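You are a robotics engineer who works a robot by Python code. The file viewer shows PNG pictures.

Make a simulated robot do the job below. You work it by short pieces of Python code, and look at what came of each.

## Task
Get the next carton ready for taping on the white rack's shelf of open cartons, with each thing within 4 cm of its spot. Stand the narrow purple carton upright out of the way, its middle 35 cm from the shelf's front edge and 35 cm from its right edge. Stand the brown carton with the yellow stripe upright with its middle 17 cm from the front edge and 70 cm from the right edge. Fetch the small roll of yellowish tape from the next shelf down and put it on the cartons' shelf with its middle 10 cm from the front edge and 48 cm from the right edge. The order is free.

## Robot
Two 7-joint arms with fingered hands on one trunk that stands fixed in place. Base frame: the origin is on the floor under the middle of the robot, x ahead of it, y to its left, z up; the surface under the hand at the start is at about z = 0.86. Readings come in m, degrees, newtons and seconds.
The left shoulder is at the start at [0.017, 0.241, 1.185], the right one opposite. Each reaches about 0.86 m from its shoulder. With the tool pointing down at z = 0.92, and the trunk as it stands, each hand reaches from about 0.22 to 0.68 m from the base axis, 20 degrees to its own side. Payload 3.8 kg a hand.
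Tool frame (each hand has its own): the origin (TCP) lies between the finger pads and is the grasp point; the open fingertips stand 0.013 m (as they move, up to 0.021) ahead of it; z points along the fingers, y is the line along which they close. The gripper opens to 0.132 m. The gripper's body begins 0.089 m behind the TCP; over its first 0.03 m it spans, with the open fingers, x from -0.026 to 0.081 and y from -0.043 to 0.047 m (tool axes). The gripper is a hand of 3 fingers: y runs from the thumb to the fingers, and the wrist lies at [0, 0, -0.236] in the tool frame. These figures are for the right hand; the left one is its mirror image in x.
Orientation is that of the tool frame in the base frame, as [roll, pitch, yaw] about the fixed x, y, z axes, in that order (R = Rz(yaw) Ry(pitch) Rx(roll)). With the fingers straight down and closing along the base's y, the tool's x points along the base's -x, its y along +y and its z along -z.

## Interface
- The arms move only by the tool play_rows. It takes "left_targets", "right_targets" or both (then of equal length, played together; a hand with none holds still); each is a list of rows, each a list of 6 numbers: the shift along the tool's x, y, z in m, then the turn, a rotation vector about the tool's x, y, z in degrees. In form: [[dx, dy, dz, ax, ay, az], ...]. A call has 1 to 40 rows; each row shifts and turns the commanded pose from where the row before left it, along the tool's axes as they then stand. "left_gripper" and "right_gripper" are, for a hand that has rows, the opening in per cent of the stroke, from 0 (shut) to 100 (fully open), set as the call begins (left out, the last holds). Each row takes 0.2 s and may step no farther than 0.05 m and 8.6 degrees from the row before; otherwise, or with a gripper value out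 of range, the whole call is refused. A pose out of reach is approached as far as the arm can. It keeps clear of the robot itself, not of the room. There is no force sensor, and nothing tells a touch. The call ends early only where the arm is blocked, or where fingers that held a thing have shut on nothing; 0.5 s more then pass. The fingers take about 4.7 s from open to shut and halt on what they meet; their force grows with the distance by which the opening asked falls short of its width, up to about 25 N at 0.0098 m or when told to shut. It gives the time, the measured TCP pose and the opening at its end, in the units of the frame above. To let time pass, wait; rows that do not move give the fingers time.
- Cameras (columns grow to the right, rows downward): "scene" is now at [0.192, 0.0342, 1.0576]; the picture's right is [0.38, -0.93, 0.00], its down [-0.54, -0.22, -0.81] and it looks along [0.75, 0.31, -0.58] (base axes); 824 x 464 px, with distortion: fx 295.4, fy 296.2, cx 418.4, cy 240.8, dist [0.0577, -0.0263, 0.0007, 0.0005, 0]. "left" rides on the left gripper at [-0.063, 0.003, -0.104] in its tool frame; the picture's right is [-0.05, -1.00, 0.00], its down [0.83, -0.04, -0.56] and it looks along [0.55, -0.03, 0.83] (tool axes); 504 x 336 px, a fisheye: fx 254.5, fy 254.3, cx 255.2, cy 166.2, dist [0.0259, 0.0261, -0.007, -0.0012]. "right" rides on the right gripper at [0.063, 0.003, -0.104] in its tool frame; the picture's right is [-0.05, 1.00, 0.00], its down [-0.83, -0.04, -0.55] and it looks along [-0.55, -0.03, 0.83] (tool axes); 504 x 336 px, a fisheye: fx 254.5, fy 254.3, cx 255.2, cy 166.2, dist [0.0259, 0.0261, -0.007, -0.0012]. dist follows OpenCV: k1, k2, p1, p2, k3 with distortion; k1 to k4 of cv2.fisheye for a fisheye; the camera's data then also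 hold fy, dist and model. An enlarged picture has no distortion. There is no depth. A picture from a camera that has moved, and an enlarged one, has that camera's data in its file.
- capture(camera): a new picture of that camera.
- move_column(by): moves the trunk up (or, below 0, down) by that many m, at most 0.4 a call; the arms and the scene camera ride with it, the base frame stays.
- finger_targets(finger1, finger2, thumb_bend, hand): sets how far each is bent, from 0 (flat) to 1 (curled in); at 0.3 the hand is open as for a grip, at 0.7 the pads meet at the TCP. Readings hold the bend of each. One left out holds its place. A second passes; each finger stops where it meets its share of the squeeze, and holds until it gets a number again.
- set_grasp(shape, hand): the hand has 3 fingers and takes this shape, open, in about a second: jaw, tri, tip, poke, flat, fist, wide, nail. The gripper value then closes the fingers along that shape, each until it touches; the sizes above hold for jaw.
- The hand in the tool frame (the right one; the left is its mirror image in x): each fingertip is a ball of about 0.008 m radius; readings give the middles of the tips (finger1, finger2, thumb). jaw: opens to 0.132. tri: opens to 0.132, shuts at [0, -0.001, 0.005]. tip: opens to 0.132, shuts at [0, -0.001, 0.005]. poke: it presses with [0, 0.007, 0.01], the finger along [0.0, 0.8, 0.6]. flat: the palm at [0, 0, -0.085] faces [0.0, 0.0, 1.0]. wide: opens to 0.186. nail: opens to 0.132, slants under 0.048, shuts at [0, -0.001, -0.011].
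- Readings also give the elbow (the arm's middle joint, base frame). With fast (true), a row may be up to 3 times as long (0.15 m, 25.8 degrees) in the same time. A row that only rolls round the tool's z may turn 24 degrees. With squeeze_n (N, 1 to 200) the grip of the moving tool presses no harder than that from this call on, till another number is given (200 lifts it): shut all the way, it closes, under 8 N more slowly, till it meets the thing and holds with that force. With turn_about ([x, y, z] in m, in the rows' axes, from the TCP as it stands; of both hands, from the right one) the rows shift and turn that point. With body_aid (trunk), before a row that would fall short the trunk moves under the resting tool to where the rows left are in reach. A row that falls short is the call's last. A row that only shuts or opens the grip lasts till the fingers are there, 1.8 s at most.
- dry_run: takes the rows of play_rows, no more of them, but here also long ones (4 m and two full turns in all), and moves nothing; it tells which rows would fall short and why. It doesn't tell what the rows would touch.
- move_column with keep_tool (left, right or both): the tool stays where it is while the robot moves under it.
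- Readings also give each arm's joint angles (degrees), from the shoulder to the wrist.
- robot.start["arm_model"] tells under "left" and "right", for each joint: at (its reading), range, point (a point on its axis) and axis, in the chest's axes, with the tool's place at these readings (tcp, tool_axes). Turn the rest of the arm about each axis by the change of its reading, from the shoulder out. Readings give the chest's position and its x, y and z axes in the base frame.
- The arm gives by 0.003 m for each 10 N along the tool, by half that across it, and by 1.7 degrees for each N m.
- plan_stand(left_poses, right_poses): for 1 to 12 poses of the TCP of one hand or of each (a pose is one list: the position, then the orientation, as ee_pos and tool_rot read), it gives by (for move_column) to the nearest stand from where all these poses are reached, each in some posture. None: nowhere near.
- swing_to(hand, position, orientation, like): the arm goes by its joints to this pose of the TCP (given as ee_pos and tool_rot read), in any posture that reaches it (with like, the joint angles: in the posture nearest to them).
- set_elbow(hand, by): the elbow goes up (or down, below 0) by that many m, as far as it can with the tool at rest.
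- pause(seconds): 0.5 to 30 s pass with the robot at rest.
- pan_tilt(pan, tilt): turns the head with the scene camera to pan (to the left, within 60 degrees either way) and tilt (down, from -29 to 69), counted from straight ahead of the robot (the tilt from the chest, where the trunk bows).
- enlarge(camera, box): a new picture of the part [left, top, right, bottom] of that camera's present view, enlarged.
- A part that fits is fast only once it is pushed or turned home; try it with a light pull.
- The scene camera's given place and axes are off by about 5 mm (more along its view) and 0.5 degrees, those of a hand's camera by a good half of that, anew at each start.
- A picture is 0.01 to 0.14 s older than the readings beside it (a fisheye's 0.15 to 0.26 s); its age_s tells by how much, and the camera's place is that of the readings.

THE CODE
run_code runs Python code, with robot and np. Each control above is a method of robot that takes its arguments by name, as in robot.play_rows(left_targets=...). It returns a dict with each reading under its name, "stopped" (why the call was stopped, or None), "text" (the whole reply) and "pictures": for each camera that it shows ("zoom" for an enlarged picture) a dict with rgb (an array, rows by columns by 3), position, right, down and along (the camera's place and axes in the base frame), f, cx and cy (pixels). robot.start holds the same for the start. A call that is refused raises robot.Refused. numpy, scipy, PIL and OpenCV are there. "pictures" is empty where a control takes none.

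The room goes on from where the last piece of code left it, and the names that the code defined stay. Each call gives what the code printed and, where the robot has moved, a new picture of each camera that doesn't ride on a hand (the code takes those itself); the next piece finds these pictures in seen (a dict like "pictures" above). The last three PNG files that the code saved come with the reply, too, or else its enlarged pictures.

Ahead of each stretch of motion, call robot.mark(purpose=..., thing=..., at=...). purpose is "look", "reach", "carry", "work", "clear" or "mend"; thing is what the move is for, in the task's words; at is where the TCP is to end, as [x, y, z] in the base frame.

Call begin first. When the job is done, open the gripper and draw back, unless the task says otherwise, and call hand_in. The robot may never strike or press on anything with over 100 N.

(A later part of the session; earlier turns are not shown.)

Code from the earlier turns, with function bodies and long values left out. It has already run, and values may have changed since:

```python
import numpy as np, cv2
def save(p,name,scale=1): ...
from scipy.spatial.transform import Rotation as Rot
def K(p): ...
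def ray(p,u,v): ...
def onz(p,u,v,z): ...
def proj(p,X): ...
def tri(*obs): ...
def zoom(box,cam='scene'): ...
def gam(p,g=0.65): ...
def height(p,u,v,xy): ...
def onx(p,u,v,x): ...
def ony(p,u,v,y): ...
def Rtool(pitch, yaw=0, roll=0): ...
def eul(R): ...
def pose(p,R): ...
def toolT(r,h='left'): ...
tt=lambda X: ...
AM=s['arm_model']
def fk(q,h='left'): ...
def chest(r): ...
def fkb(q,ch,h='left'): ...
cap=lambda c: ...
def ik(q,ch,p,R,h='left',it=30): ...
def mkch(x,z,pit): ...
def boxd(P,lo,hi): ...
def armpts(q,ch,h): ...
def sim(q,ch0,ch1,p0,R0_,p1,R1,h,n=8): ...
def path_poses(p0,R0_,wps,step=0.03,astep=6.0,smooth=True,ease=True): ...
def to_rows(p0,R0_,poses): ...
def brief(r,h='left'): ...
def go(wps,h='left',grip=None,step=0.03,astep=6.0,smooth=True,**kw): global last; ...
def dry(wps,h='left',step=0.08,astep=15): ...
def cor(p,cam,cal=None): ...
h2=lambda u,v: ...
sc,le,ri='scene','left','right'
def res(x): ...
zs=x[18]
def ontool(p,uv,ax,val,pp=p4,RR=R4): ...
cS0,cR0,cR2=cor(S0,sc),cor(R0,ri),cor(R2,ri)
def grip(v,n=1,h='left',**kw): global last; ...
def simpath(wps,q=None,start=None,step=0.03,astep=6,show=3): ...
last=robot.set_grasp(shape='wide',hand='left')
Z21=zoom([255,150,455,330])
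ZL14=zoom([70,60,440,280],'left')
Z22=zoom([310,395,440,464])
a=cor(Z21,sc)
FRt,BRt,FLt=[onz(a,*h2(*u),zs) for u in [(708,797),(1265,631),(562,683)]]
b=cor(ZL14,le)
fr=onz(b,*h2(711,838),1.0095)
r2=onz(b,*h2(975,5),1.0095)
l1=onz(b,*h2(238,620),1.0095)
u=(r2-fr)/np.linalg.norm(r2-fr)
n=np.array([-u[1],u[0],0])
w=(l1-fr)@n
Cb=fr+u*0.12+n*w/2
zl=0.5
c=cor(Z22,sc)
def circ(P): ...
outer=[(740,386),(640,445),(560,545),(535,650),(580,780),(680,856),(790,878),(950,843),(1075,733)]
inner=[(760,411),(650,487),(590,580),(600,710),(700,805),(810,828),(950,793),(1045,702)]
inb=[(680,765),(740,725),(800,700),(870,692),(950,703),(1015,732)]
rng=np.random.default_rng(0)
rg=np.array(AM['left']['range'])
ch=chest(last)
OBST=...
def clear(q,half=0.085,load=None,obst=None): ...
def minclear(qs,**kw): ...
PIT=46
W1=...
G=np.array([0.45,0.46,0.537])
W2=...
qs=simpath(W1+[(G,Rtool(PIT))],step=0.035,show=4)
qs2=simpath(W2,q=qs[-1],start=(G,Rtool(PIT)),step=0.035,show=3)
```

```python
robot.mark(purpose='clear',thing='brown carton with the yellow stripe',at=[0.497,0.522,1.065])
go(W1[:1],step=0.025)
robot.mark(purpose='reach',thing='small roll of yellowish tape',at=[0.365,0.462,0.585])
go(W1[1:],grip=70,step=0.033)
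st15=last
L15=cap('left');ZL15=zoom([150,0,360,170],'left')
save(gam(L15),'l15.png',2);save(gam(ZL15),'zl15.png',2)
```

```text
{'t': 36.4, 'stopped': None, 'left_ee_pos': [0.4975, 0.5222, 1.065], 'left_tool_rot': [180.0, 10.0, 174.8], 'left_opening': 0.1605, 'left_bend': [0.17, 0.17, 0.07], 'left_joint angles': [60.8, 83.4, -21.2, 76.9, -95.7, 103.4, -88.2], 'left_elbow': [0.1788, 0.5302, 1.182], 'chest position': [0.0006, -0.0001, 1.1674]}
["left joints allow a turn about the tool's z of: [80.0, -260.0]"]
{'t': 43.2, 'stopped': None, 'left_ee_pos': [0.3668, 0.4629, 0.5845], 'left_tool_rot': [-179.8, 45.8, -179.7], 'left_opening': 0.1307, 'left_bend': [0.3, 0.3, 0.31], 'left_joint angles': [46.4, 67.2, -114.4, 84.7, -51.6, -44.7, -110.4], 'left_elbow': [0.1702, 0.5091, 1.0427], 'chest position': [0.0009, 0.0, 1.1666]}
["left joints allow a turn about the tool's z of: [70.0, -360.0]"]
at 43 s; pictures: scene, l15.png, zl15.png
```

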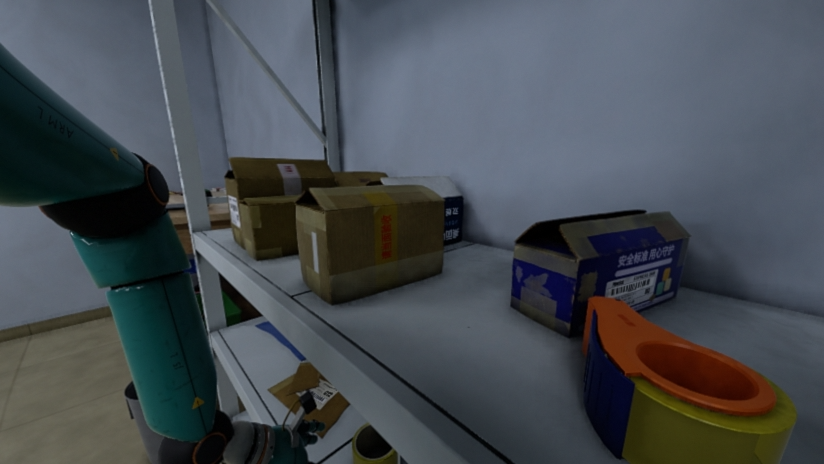

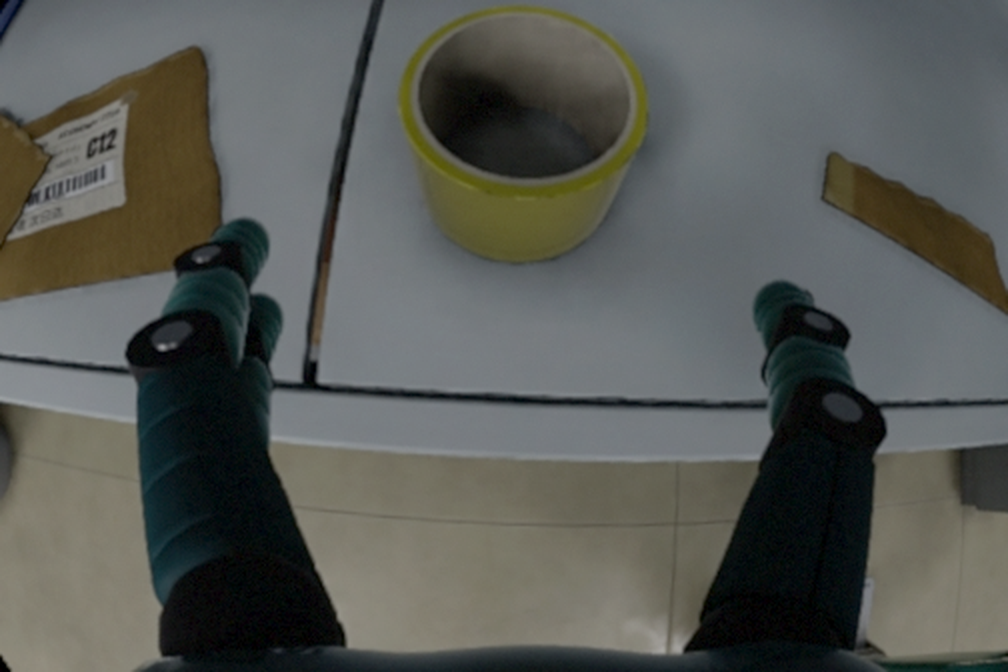

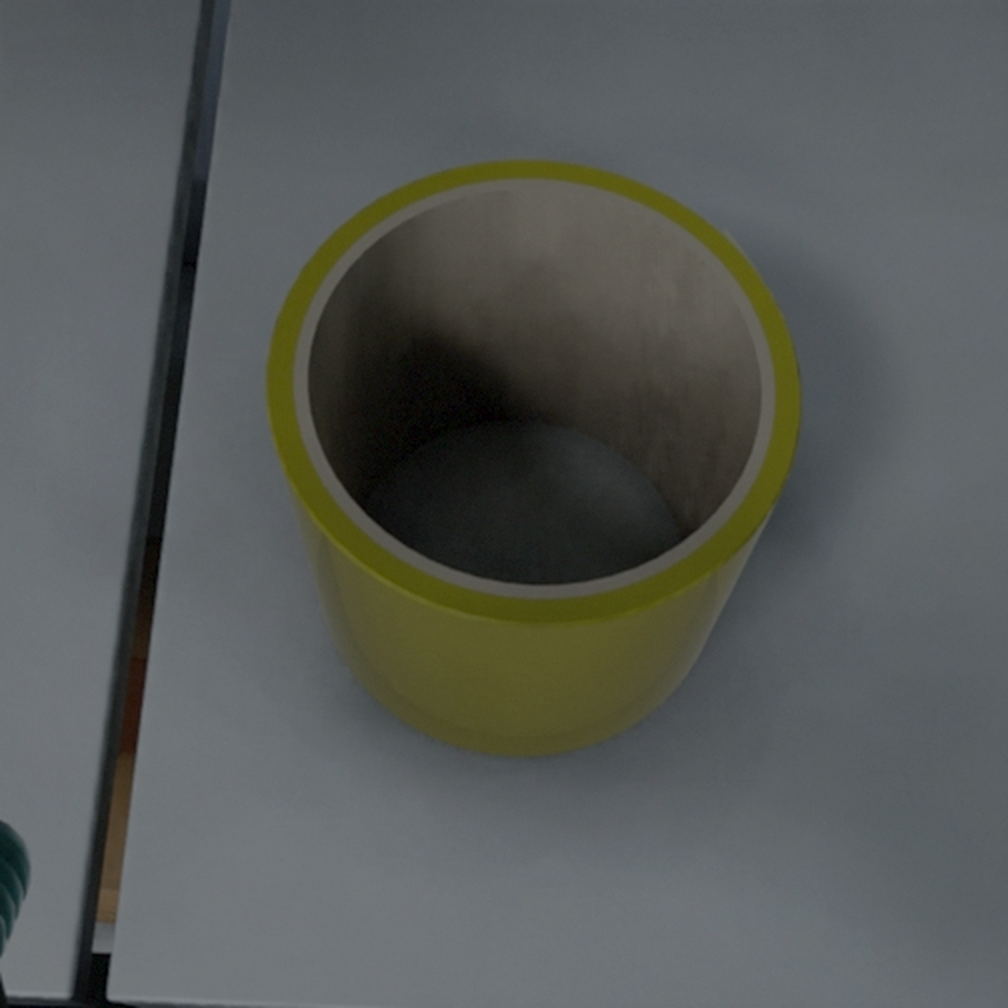

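```python
c=cor(ZL15,le)
outer=[(530,160),(400,187),(300,275),(267,380),(300,500),(400,588),(540,622),(680,590),(775,505),(801,400),(765,280),(660,192)]
bot=[(380,705),(440,742),(520,757),(600,742),(660,707)]
inb=[(375,490),(440,437),(520,420),(600,440),(670,505)]
for z in (0.555,0.56,0.565): print(z,circ([onz(c,*h2(*u),z) for u in outer]))
print('bottom',circ([onz(c,*h2(*u),0.501) for u in bot]),circ([onz(c,*h2(*u),0.501) for u in inb]))
print('seam',onz(cor(L15,le),*h2(310,385),0.501))
for pit in (46,52,58):
    G=np.array([0.448,0.46,0.538]);W=[([0.42,0.46,0.56],Rtool((pit+46)/2+2)),(G,Rtool(pit))]
    print(pit,dry(W,step=0.02).split('\n')[0]);qs=simpath(W,step=0.02,show=20);print(minclear(qs,half=0.075))
    print(dry(W+W2,step=0.04,astep=8).split('\n')[0])
    # worst case over the elbow's circle
    p,R,pts=fkb(qs[-1],chest(last));S_,E_,Wr=pts[1],pts[3],pts[5];ax=(Wr-S_)/np.linalg.norm(Wr-S_)
    print('worst',min(boxd(S_+Rot.from_rotvec(ax*t).apply(np.vstack([np.linspace(pts[3],pts[4],5),np.linspace(pts[4],Wr,12)])-S_),*OBST['top']).min() for t in np.linspace(0,6.28,60)))
```

```text
0.555 (array([0.4553, 0.4598]), np.float64(0.04596883289312257))
0.56 (array([0.4512, 0.46  ]), np.float64(0.044433490367723795))
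0.565 (array([0.4471, 0.4603]), np.float64(0.04289814784231875))
bottom (array([0.4518, 0.4601]), np.float64(0.0455660453221182)) (array([0.4504, 0.4594]), np.float64(0.03829095092504988))
seam [0.3499 0.5429 0.501 ]
46 every row is in reach
0 [0.376 0.462 0.581] [  47.   66. -114.   83.  -52.  -44. -110.] 0.0 elb [0.17 0.51 1.04] wr [0.21 0.46 0.74]
5 [0.448 0.46  0.538] [  47.   54. -112.   60.  -56.  -33. -100.] 0.0 elb [0.2  0.46 0.99] wr [0.28 0.46 0.7 ]
{'top': 0.022, 'low': 0.016, 'brown': 0.081, 'others': 0.27}
every row is in reach
worst 0.030028895827307858
52 every row is in reach
0 [0.376 0.462 0.581] [  46.   66. -114.   83.  -52.  -44. -110.] 0.0 elb [0.17 0.51 1.04] wr [0.2  0.46 0.74]
5 [0.448 0.46  0.538] [  44.   51. -111.   56.  -60.  -40.  -96.] 0.0 elb [0.19 0.45 0.97] wr [0.26 0.46 0.68]
{'top': 0.04, 'low': 0.015, 'brown': 0.097, 'others': 0.27}
every row is in reach
worst 0.044037758683006786
58 every row is in reach
0 [0.376 0.462 0.581] [  46.   66. -114.   82.  -52.  -45. -109.] 0.0 elb [0.17 0.51 1.04] wr [0.2  0.46 0.74]
5 [0.448 0.46  0.538] [  41.   48. -110.   50.  -63.  -47.  -92.] 0.0 elb [0.18 0.44 0.95] wr [0.25 0.46 0.66]
{'top': 0.056, 'low': 0.015, 'brown': 0.114, 'others': 0.271}
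every row is in reach
worst 0.0623563943583092
at 43 s; pictures: scene
```

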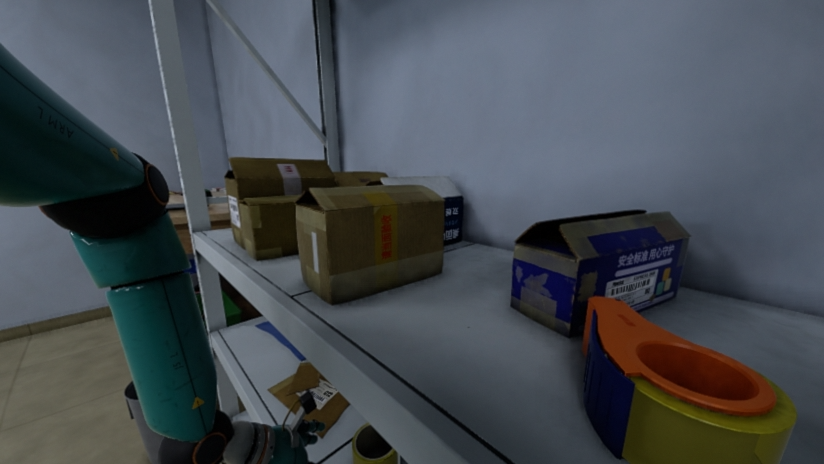

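```python
PIT=56;G=np.array([0.447,0.460,0.537])
robot.mark(purpose='reach',thing='small roll of yellowish tape',at=[float(v) for v in G])
go([([0.412,0.46,0.56],Rtool(54)),(G,Rtool(PIT))],grip=62,step=0.018,astep=4)
print(clear(last['left_joint angles'],half=0.066))
p,R=toolT(last)
for t in last['left_fingertips']: print(t,p+R@np.array(t))
L16=cap('left');save(gam(L16),'l16.png',2)
if last['stopped'] is None and np.linalg.norm(p-G)<0.005:
    grip(0,squeeze_n=12)
    p,R=toolT(last);st16=last
    for t in last['left_fingertips']: print(t,p+R@np.array(t))
    L17=cap('left');save(gam(L17),'l17.png',2)
```

```text
{'t': 45.0, 'stopped': None, 'left_ee_pos': [0.4475, 0.4584, 0.5368], 'left_tool_rot': [179.8, 55.9, 179.6], 'left_opening': 0.114, 'left_bend': [0.35, 0.35, 0.36], 'left_joint angles': [42.4, 48.5, -111.6, 52.2, -61.5, -44.9, -93.4], 'left_elbow': [0.1801, 0.4453, 0.9614], 'chest position': [0.0002, -0.0004, 1.1664]}
["left joints allow a turn about the tool's z of: [90.0, -270.0]"]
{'top': np.float64(0.05147671506987263), 'low': np.float64(0.013402493542836633), 'brown': np.float64(0.10833950821366146), 'others': np.float64(0.29626823213821146)}
[-0.0122, 0.0655, 0.005] [0.4587 0.5238 0.5442]
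[0.0123, 0.0639, 0.005] [0.445  0.5223 0.5239]
[0.0005, -0.0667, 0.0043] [0.4505 0.3917 0.5338]
{'t': 47.0, 'stopped': None, 'left_ee_pos': [0.4474, 0.4588, 0.5371], 'left_tool_rot': [-179.7, 56.3, -180.0], 'left_opening': 0.0807, 'left_bend': [0.46, 0.46, 0.44], 'left_joint angles': [42.3, 48.4, -111.6, 51.8, -62.1, -45.3, -92.5], 'left_elbow': [0.1817, 0.4442, 0.9598], 'chest position': [0.0002, -0.0004, 1.1664]}
["left joints allow a turn about the tool's z of: [90.0, -270.0]"]
[-0.0121, 0.0476, 0.0048] [0.4583 0.5064 0.5444]
[0.0116, 0.0469, 0.0048] [0.4452 0.5057 0.5246]
[-0.0004, -0.0527, 0.004] [0.4507 0.4061 0.5354]
at 47 s; pictures: scene, l16.png, l17.png
```

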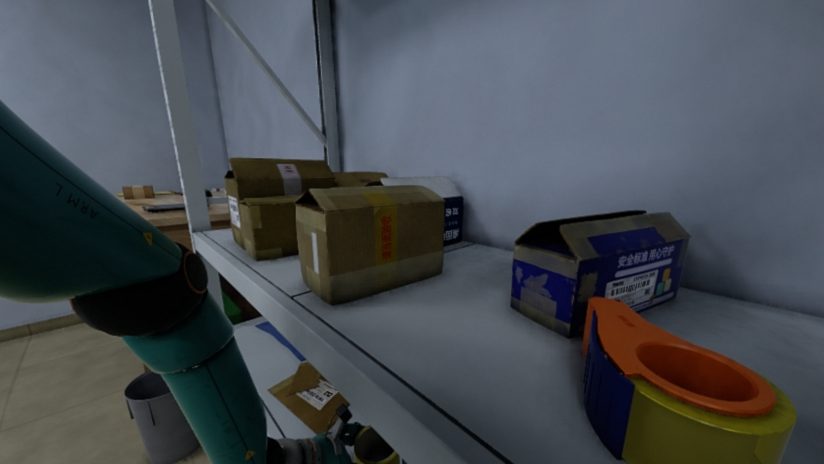

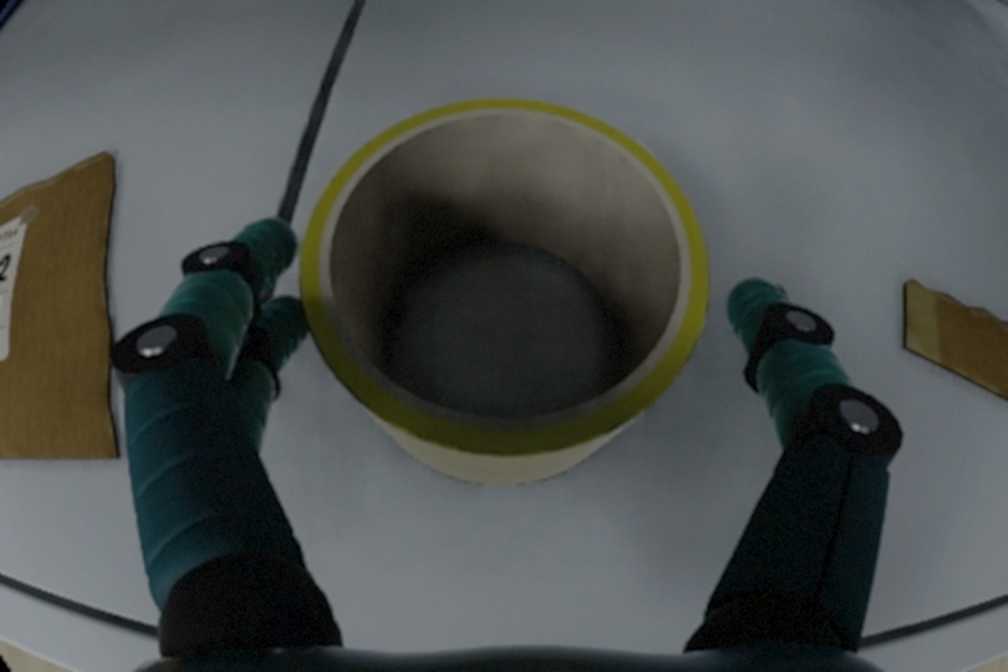

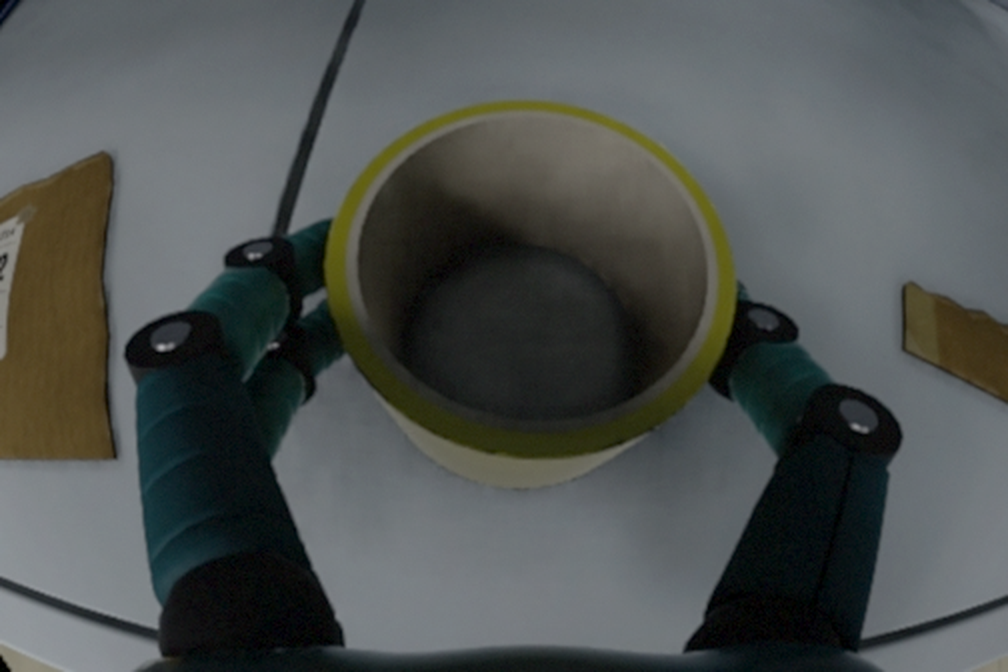

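```python
robot.mark(purpose='carry',thing='small roll of yellowish tape',at=[0.432,0.319,0.8975])
go([([0.432,0.46,0.566],Rtool(56))],step=0.012)
L18=cap('left');save(gam(L18),'l18.png',2)
for nm,W in {'a':[([0.33,0.475,0.585],Rtool(54,0)),([0.24,0.52,0.635],Rtool(50,0)),([0.215,0.55,0.75],Rtool(48,-8)),([0.225,0.52,0.90],Rtool(50,-20)),([0.28,0.41,0.955],Rtool(54,-35)),([0.385,0.325,0.945],Rtool(56,-40)),([0.432,0.319,0.912],Rtool(56,-40))],
 'b':[([0.33,0.475,0.585],Rtool(50,0)),([0.24,0.52,0.635],Rtool(40,0)),([0.215,0.55,0.75],Rtool(34,-8)),([0.225,0.52,0.90],Rtool(38,-20)),([0.28,0.41,0.955],Rtool(48,-35)),([0.385,0.325,0.945],Rtool(56,-40)),([0.432,0.319,0.912],Rtool(56,-40))]}.items():
    print(nm,dry(W,step=0.028,astep=6).split('\n')[0]);qs=simpath(W,step=0.028,show=3);print(minclear(qs[2:-4],half=0.055,load=[((0,0,0.005),0.054)]))
    globals()['W'+nm]=W
```

```text
{'t': 48.2, 'stopped': None, 'left_ee_pos': [0.431, 0.4609, 0.5662], 'left_tool_rot': [179.5, 55.9, 180.0], 'left_opening': 0.0798, 'left_bend': [0.47, 0.46, 0.44], 'left_joint angles': [43.8, 56.3, -110.9, 66.3, -57.4, -47.9, -101.6], 'left_elbow': [0.1777, 0.4747, 0.9909], 'chest position': [0.0002, -0.0003, 1.1664]}
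["left joints allow a turn about the tool's z of: [80.0, -290.0]"]
a every row is in reach
0 [0.417 0.461 0.567] [  43.   58. -111.   69.  -58.  -49. -102.] 0.0 elb [0.17 0.48 1.  ] wr [0.22 0.46 0.7 ]
3 [0.337 0.474 0.583] [  39.   65. -114.   80.  -60.  -57. -105.] 0.0 elb [0.14 0.51 1.02] wr [0.15 0.47 0.72]
6 [0.261 0.505 0.614] [  35.   74. -117.   90.  -66.  -61. -103.] 0.0 elb [0.11 0.54 1.06] wr [0.08 0.51 0.76]
9 [0.226 0.535 0.672] [  37.   86. -121.   98.  -76.  -60. -100.] 0.0 elb [0.1  0.56 1.12] wr [0.05 0.54 0.83]
12 [0.215 0.55  0.756] [  43.  104. -124.  107.  -92.  -52.  -94.] 0.0 elb [0.06 0.56 1.21] wr [0.04 0.58 0.91]
15 [0.219 0.538 0.846] [  47.  122. -119.  115. -112.  -44.  -83.] 0.0 elb [0.01 0.54 1.29] wr [0.05 0.58 1.  ]
18 [0.228 0.512 0.911] [  44.  133. -109.  121. -128.  -42.  -70.] 0.0 elb [-0.01  0.51  1.34] wr [0.06 0.58 1.06]
21 [0.262 0.439 0.95 ] [  43.  138.  -98.  131. -134.  -37.  -65.] 0.0 elb [-0.02  0.49  1.36] wr [0.1  0.54 1.09]
24 [0.313 0.373 0.954] [  48.  132.  -89.  136. -131.  -25.  -65.] 0.0 elb [-0.01  0.51  1.34] wr [0.16 0.49 1.09]
27 [0.382 0.326 0.946] [  53.  119.  -81.  134. -127.  -12.  -63.] 0.0 elb [0.04 0.54 1.29] wr [0.23 0.45 1.08]
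30 [0.432 0.319 0.912] [  55.  107.  -80.  125. -126.   -7.  -64.] 0.0 elb [0.08 0.55 1.24] wr [0.28 0.44 1.04]
{'top': 0.03, 'low': 0.019, 'brown': 0.017, 'others': 0.213}
b every row is in reach
0 [0.417 0.461 0.567] [  43.   58. -111.   69.  -57.  -49. -103.] 0.0 elb [0.17 0.48 1.  ] wr [0.22 0.46 0.7 ]
3 [0.337 0.474 0.583] [  41.   67. -114.   83.  -58.  -53. -106.] 0.0 elb [0.15 0.51 1.03] wr [0.15 0.47 0.73]
6 [0.261 0.505 0.614] [  40.   78. -119.   94.  -62.  -51. -106.] 0.0 elb [0.12 0.54 1.08] wr [0.1  0.51 0.79]
9 [0.226 0.535 0.672] [  44.   92. -123.  103.  -72.  -42. -103.] 0.0 elb [0.1  0.56 1.16] wr [0.08 0.54 0.86]
12 [0.215 0.55  0.756] [  51.  111. -122.  112.  -92.  -27.  -93.] 0.0 elb [0.05 0.55 1.25] wr [0.08 0.57 0.95]
15 [0.219 0.538 0.846] [  48.  128. -111.  120. -124.  -22.  -67.] 0.0 elb [-0.    0.52  1.32] wr [0.08 0.57 1.04]
18 [0.228 0.512 0.911] [  39.  137.  -98.  125. -139.  -28.  -54.] 0.0 elb [-0.01  0.49  1.36] wr [0.09 0.57 1.09]
21 [0.262 0.439 0.95 ] [  40.  141.  -90.  133. -142.  -29.  -53.] 0.0 elb [-0.02  0.48  1.38] wr [0.12 0.53 1.12]
24 [0.313 0.373 0.954] [  47.  133.  -85.  137. -138.  -20.  -55.] 0.0 elb [-0.01  0.51  1.34] wr [0.17 0.48 1.1 ]
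27 [0.382 0.326 0.946] [  57.  119.  -85.  134. -130.  -11.  -61.] 0.0 elb [0.04 0.54 1.29] wr [0.23 0.45 1.08]
30 [0.432 0.319 0.912] [  59.  107.  -85.  125. -125.   -8.  -65.] 0.0 elb [0.08 0.55 1.24] wr [0.28 0.44 1.04]
{'top': 0.03, 'low': 0.018, 'brown': 0.017, 'others': 0.213}
at 48 s; pictures: scene, l18.png
```

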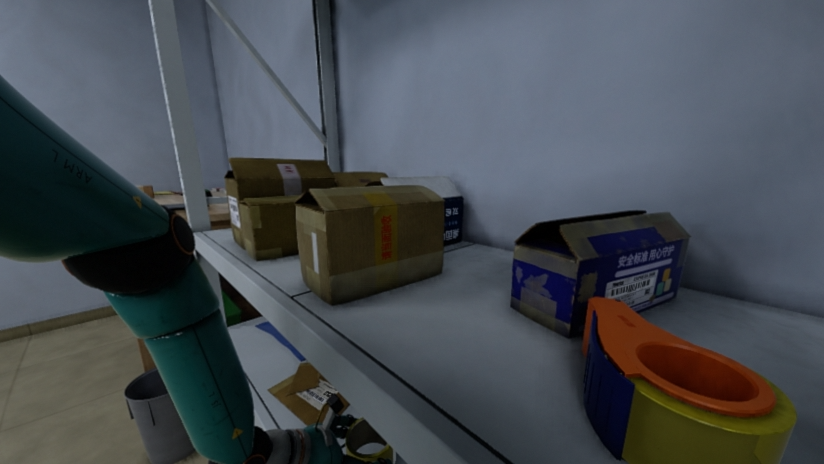

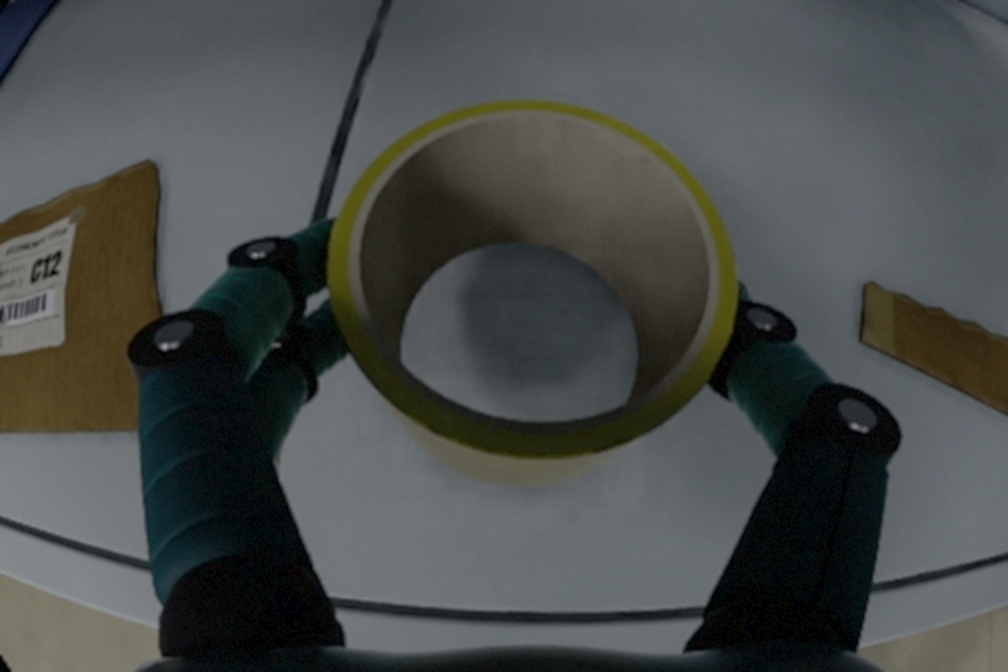

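```python
OBST['brown']=([0.372,0.455,0.86],[0.63,0.60,1.042])
W=[([0.33,0.475,0.585],Rtool(55,0)),([0.24,0.52,0.635],Rtool(52,0)),([0.215,0.55,0.75],Rtool(50,-8)),([0.222,0.52,0.90],Rtool(52,-20)),([0.275,0.405,0.955],Rtool(55,-33)),([0.38,0.318,0.945],Rtool(56,-33)),([0.432,0.318,0.912],Rtool(56,-32))]
t=dry(W,step=0.028,astep=6).split('\n')[0];print(t);qs=simpath(W,step=0.028,show=5);mc=minclear(qs[2:-2],half=0.055,load=[((0,0,0.005),0.054)]);print(mc)
if t.startswith('every') and mc['brown']>0.025:
    robot.mark(purpose='carry',thing='small roll of yellowish tape',at=[0.432,0.318,0.8975])
    go(W,step=0.028)
    L19=cap('left');save(gam(L19),'l19.png',2)
    Z23=zoom([280,200,560,400]);save(gam(Z23,0.55),'z23.png',2)
```

```text
every row is in reach
0 [0.416 0.461 0.567] [  43.   57. -111.   69.  -58.  -50. -102.] 0.0 elb [0.17 0.48 0.99] wr [0.22 0.46 0.7 ]
5 [0.284 0.493 0.602] [  35.   70. -116.   86.  -64.  -62. -103.] 0.0 elb [0.12 0.53 1.04] wr [0.09 0.49 0.74]
10 [0.219 0.544 0.703] [  37.   91. -123.  100.  -81.  -61.  -98.] 0.0 elb [0.09 0.56 1.15] wr [0.04 0.56 0.85]
15 [0.218 0.537 0.85 ] [  46.  121. -120.  115. -112.  -47.  -83.] 0.0 elb [0.01 0.54 1.29] wr [0.04 0.59 1.  ]
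20 [0.246 0.459 0.942] [  43.  137. -104.  129. -130.  -40.  -69.] 0.0 elb [-0.02  0.49  1.36] wr [0.08 0.55 1.08]
25 [0.332 0.34  0.951] [  63.  128.  -99.  142. -106.  -13.  -87.] 0.0 elb [-0.01  0.53  1.31] wr [0.17 0.45 1.09]
30 [0.432 0.318 0.912] [  66.  107.  -93.  130.  -48.  -11. -139.] 0.0 elb [0.08 0.55 1.24] wr [0.27 0.42 1.04]
{'top': 0.016, 'low': 0.019, 'brown': 0.043, 'others': 0.213}
{'t': 54.9, 'stopped': None, 'left_ee_pos': [0.4331, 0.3173, 0.9123], 'left_tool_rot': [-179.9, 55.9, 147.8], 'left_opening': 0.0796, 'left_bend': [0.47, 0.46, 0.44], 'left_joint angles': [59.0, 106.7, -85.2, 129.9, -46.5, -10.5, -140.1], 'left_elbow': [0.0847, 0.5514, 1.2403], 'chest position': [0.0001, -0.0003, 1.1666]}
["left joints allow a turn about the tool's z of: [30.0, -360.0]"]
at 55 s; pictures: scene, l19.png, z23.png
```

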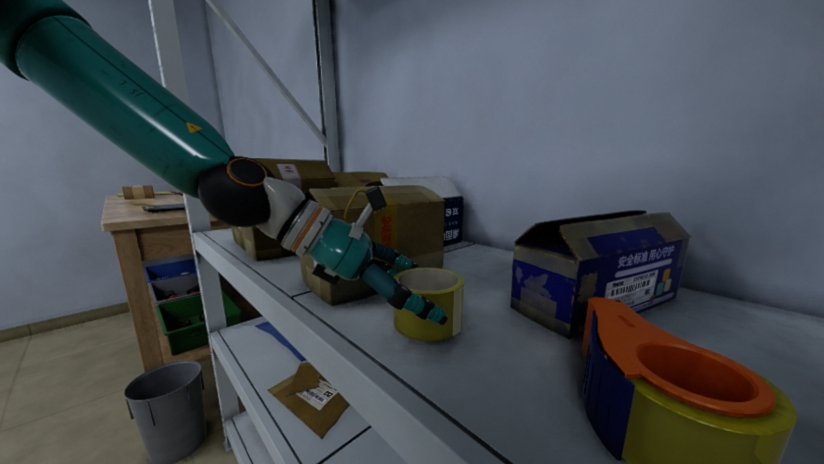

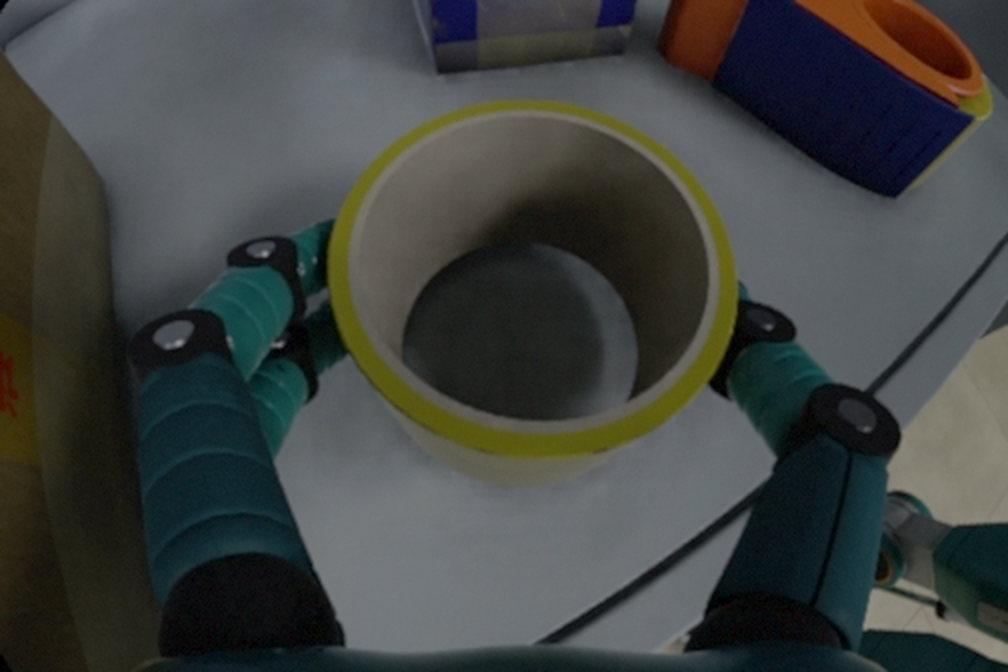

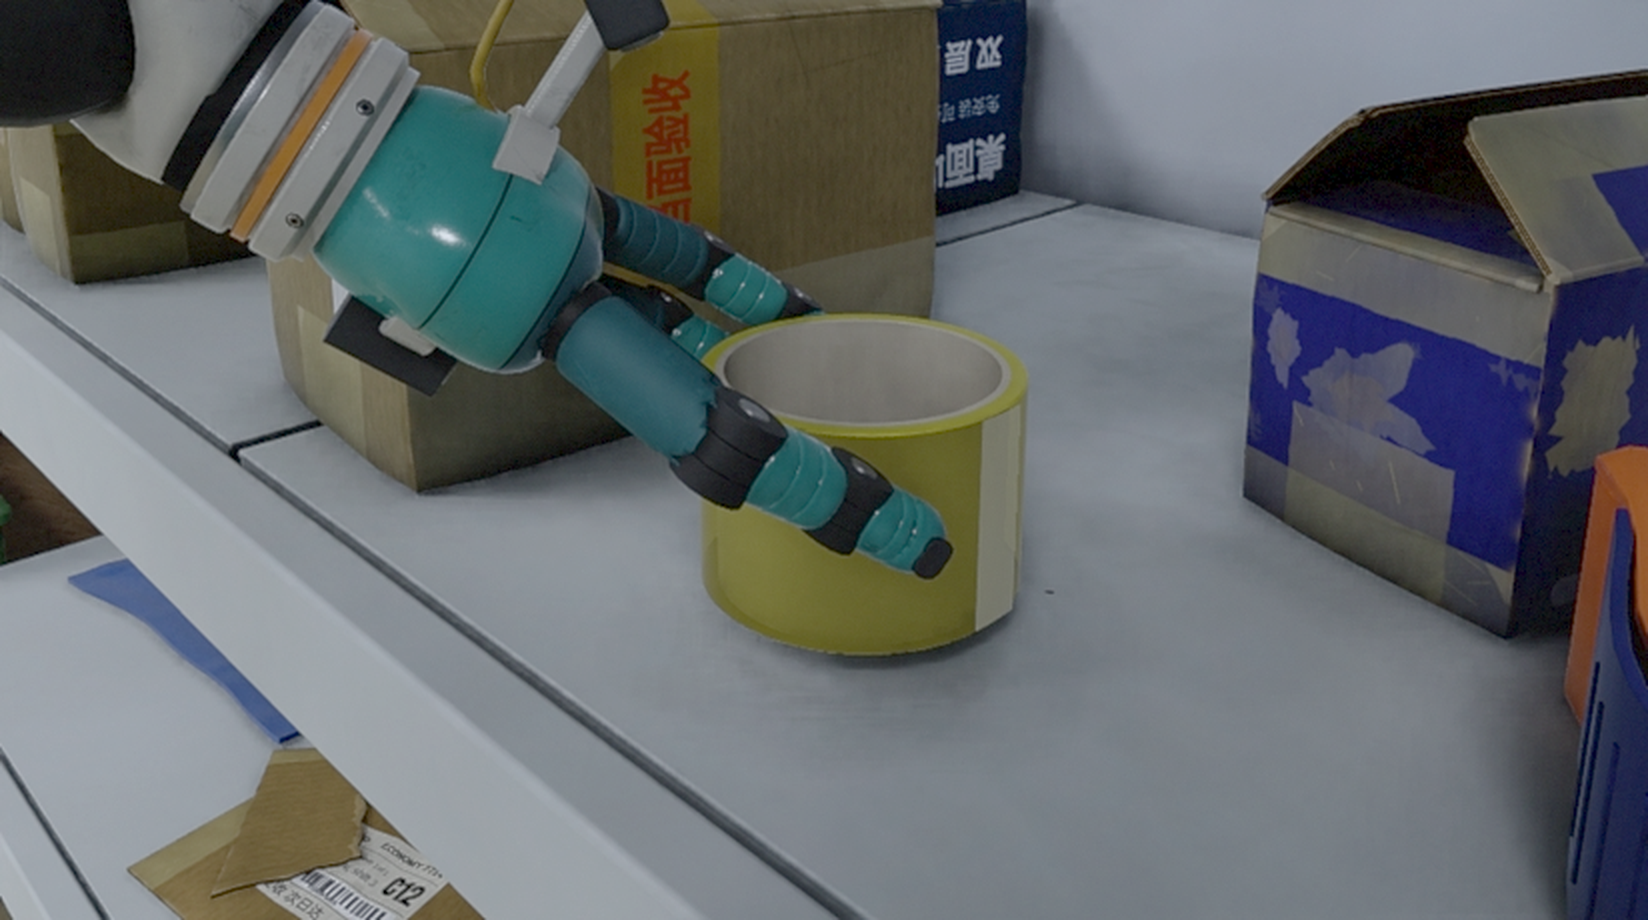

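```python
go([([0.432,0.318,0.8968],Rtool(56.2,-32))],step=0.005)
robot.mark(purpose='clear',thing='small roll of yellowish tape',at=[0.432,0.318,0.897])
grip(62)
L20=cap('left');save(gam(L20),'l20.png',2)
Z24=zoom([280,200,560,400]);save(gam(Z24,0.55),'z24.png',2)
W=[([0.395,0.338,0.945],Rtool(54,-32)),([0.30,0.385,1.01],Rtool(42,-30)),([0.25,0.44,1.06],Rtool(28,-22))]
print(dry(W,step=0.03,astep=6).split('\n')[0]);qs=simpath(W,step=0.03,show=2);print(minclear(qs[1:],half=0.075))
```

```text
{'t': 56.1, 'stopped': None, 'left_ee_pos': [0.4296, 0.3176, 0.8976], 'left_tool_rot': [179.7, 56.5, 147.8], 'left_opening': 0.0798, 'left_bend': [0.47, 0.46, 0.45], 'left_joint angles': [56.3, 104.9, -85.2, 129.0, -51.4, -13.1, -136.8], 'left_elbow': [0.0877, 0.5538, 1.2327], 'chest position': [-0.0001, -0.0004, 1.1666]}
["left joints allow a turn about the tool's z of: [40.0, -360.0]"]
{'t': 57.6, 'stopped': None, 'left_ee_pos': [0.4298, 0.3172, 0.8967], 'left_tool_rot': [179.8, 56.4, 147.9], 'left_opening': 0.1144, 'left_bend': [0.35, 0.35, 0.36], 'left_joint angles': [56.3, 104.9, -85.3, 129.0, -51.3, -13.1, -137.1], 'left_elbow': [0.0877, 0.5538, 1.2327], 'chest position': [0.0001, -0.0004, 1.1666]}
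["left joints allow a turn about the tool's z of: [40.0, -360.0]"]
left hand would fall short: row 8, 9, 10 (row 8: joint 2, 4 at its end (1 is at the shoulder); short by 0.026 m and 5.0 degrees; another posture of the arm reaches the last pose; with body_aid the robot looks for a place from which the rows are in reach)
0 [0.423 0.322 0.909] [  57.  108.  -85.  131.  -52.  -12. -135.] 0.0 elb [0.08 0.55 1.24] wr [0.26 0.43 1.04]
2 [0.39  0.341 0.95 ] [  65.  120.  -90.  136.  -76.   -4. -110.] 0.0 elb [0.03 0.54 1.29] wr [0.23 0.44 1.09]
4 [0.345 0.361 0.98 ] [  91.  134. -107.  141.  -70.   16. -116.] 0.0 elb [-0.06  0.53  1.28] wr [0.2  0.45 1.14]
6 [0.302 0.384 1.009] [  94.  146. -102.  142.  -63.   32. -121.] 0.0 elb [-0.12  0.5   1.28] wr [0.16 0.46 1.18]
8 [0.268 0.416 1.04 ] [  79.  146.  -87.  143.  -59.   30. -115.] 0.075 elb [-0.11  0.48  1.32] wr [0.17 0.46 1.2 ]
10 [0.25 0.44 1.06] [  79.  146.  -87.  142.  -59.   30. -113.] 0.179 elb [-0.11  0.48  1.32] wr [0.17 0.46 1.2 ]
{'top': 0.047, 'low': 0.408, 'brown': 0.014, 'others': 0.292}
at 58 s; pictures: scene, l20.png, z24.png
```

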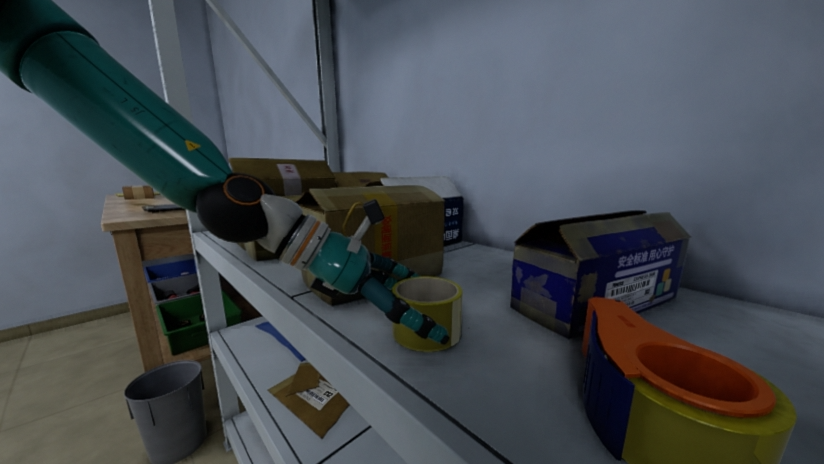

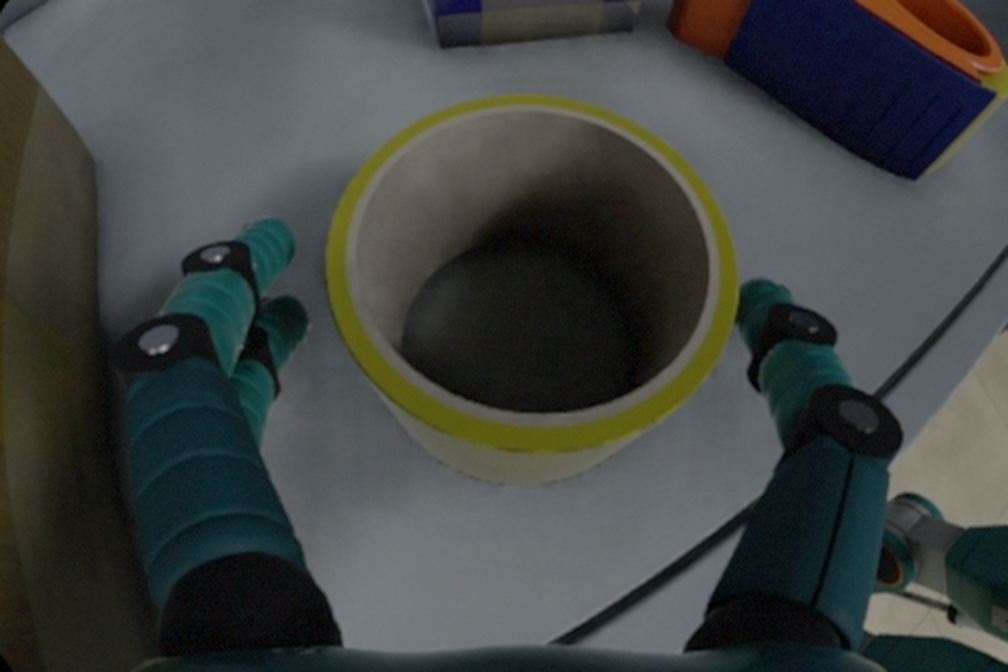

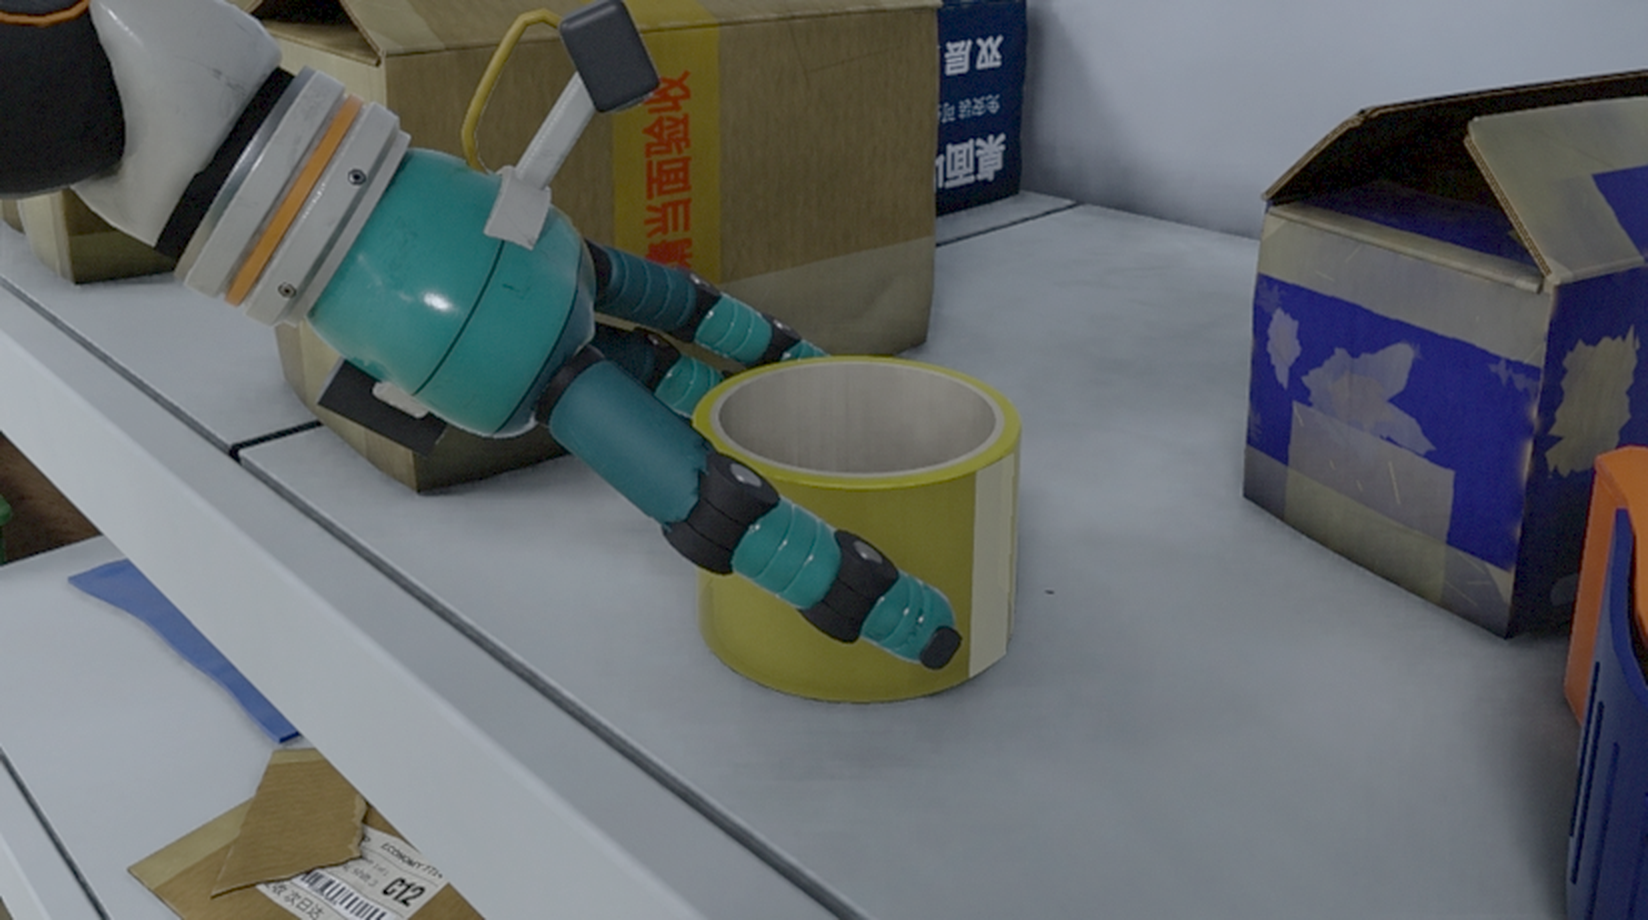

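```python
W=[([0.41,0.326,0.95],Rtool(50,-32)),([0.375,0.328,1.03],Rtool(35,-30)),([0.33,0.34,1.11],Rtool(16,-25))]
t=dry(W,step=0.028,astep=5).split('\n')[0];print(t);qs=simpath(W,step=0.028,astep=5,show=2);mc=minclear(qs[1:],half=0.075);print(mc)
if t.startswith('every') and mc['brown']>0.025:
    robot.mark(purpose='clear',thing='small roll of yellowish tape',at=[0.33,0.34,1.11])
    go(W,grip=71,step=0.028,astep=5)
    Z25=zoom([280,200,560,400]);save(gam(Z25,0.55),'z25.png',2)
    SF=cap('scene');save(gam(SF),'sf.png',2)
    RF=cap('right');save(gam(RF),'rf.png',2)
```

```text
every row is in reach
0 [0.426 0.32  0.909] [  59.  108.  -86.  131.  -44.  -10. -143.] 0.0 elb [0.08 0.55 1.24] wr [0.26 0.42 1.04]
2 [0.407 0.326 0.957] [  22.  121.  -41.  135.   -5.   -3. -168.] 0.0 elb [0.06 0.53 1.31] wr [0.26 0.42 1.11]
4 [0.386 0.327 1.006] [  17.  140.  -31.  137.    5.    6. -162.] 0.0 elb [0.05 0.46 1.4 ] wr [0.26 0.4  1.19]
6 [0.365 0.329 1.05 ] [  28.  146.  -30.  136.  -32.   23. -116.] 0.0 elb [0.02 0.44 1.42] wr [0.26 0.39 1.25]
8 [0.343 0.335 1.089] [  37.  145.  -25.  132.  -40.   44. -100.] 0.0 elb [-0.01  0.44  1.41] wr [0.27 0.37 1.31]
10 [0.33 0.34 1.11] [ 37. 146. -21. 129. -37.  54. -99.] 0.0 elb [-0.01  0.44  1.42] wr [0.27 0.37 1.34]
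{'top': 0.049, 'low': 0.41, 'brown': 0.041, 'others': 0.3}
{'t': 61.2, 'stopped': None, 'left_ee_pos': [0.3295, 0.3406, 1.1098], 'left_tool_rot': [179.9, 16.2, 155.2], 'left_opening': 0.1321, 'left_bend': [0.3, 0.3, 0.3], 'left_joint angles': [37.5, 145.1, -21.4, 129.4, -39.1, 54.1, -97.2], 'left_elbow': [-0.0081, 0.4421, 1.4129], 'chest position': [-0.0006, 0.0001, 1.168]}
["left joints allow a turn about the tool's z of: [90.0, -270.0]"]
at 61 s; pictures: scene, z25.png, sf.png, rf.png
```

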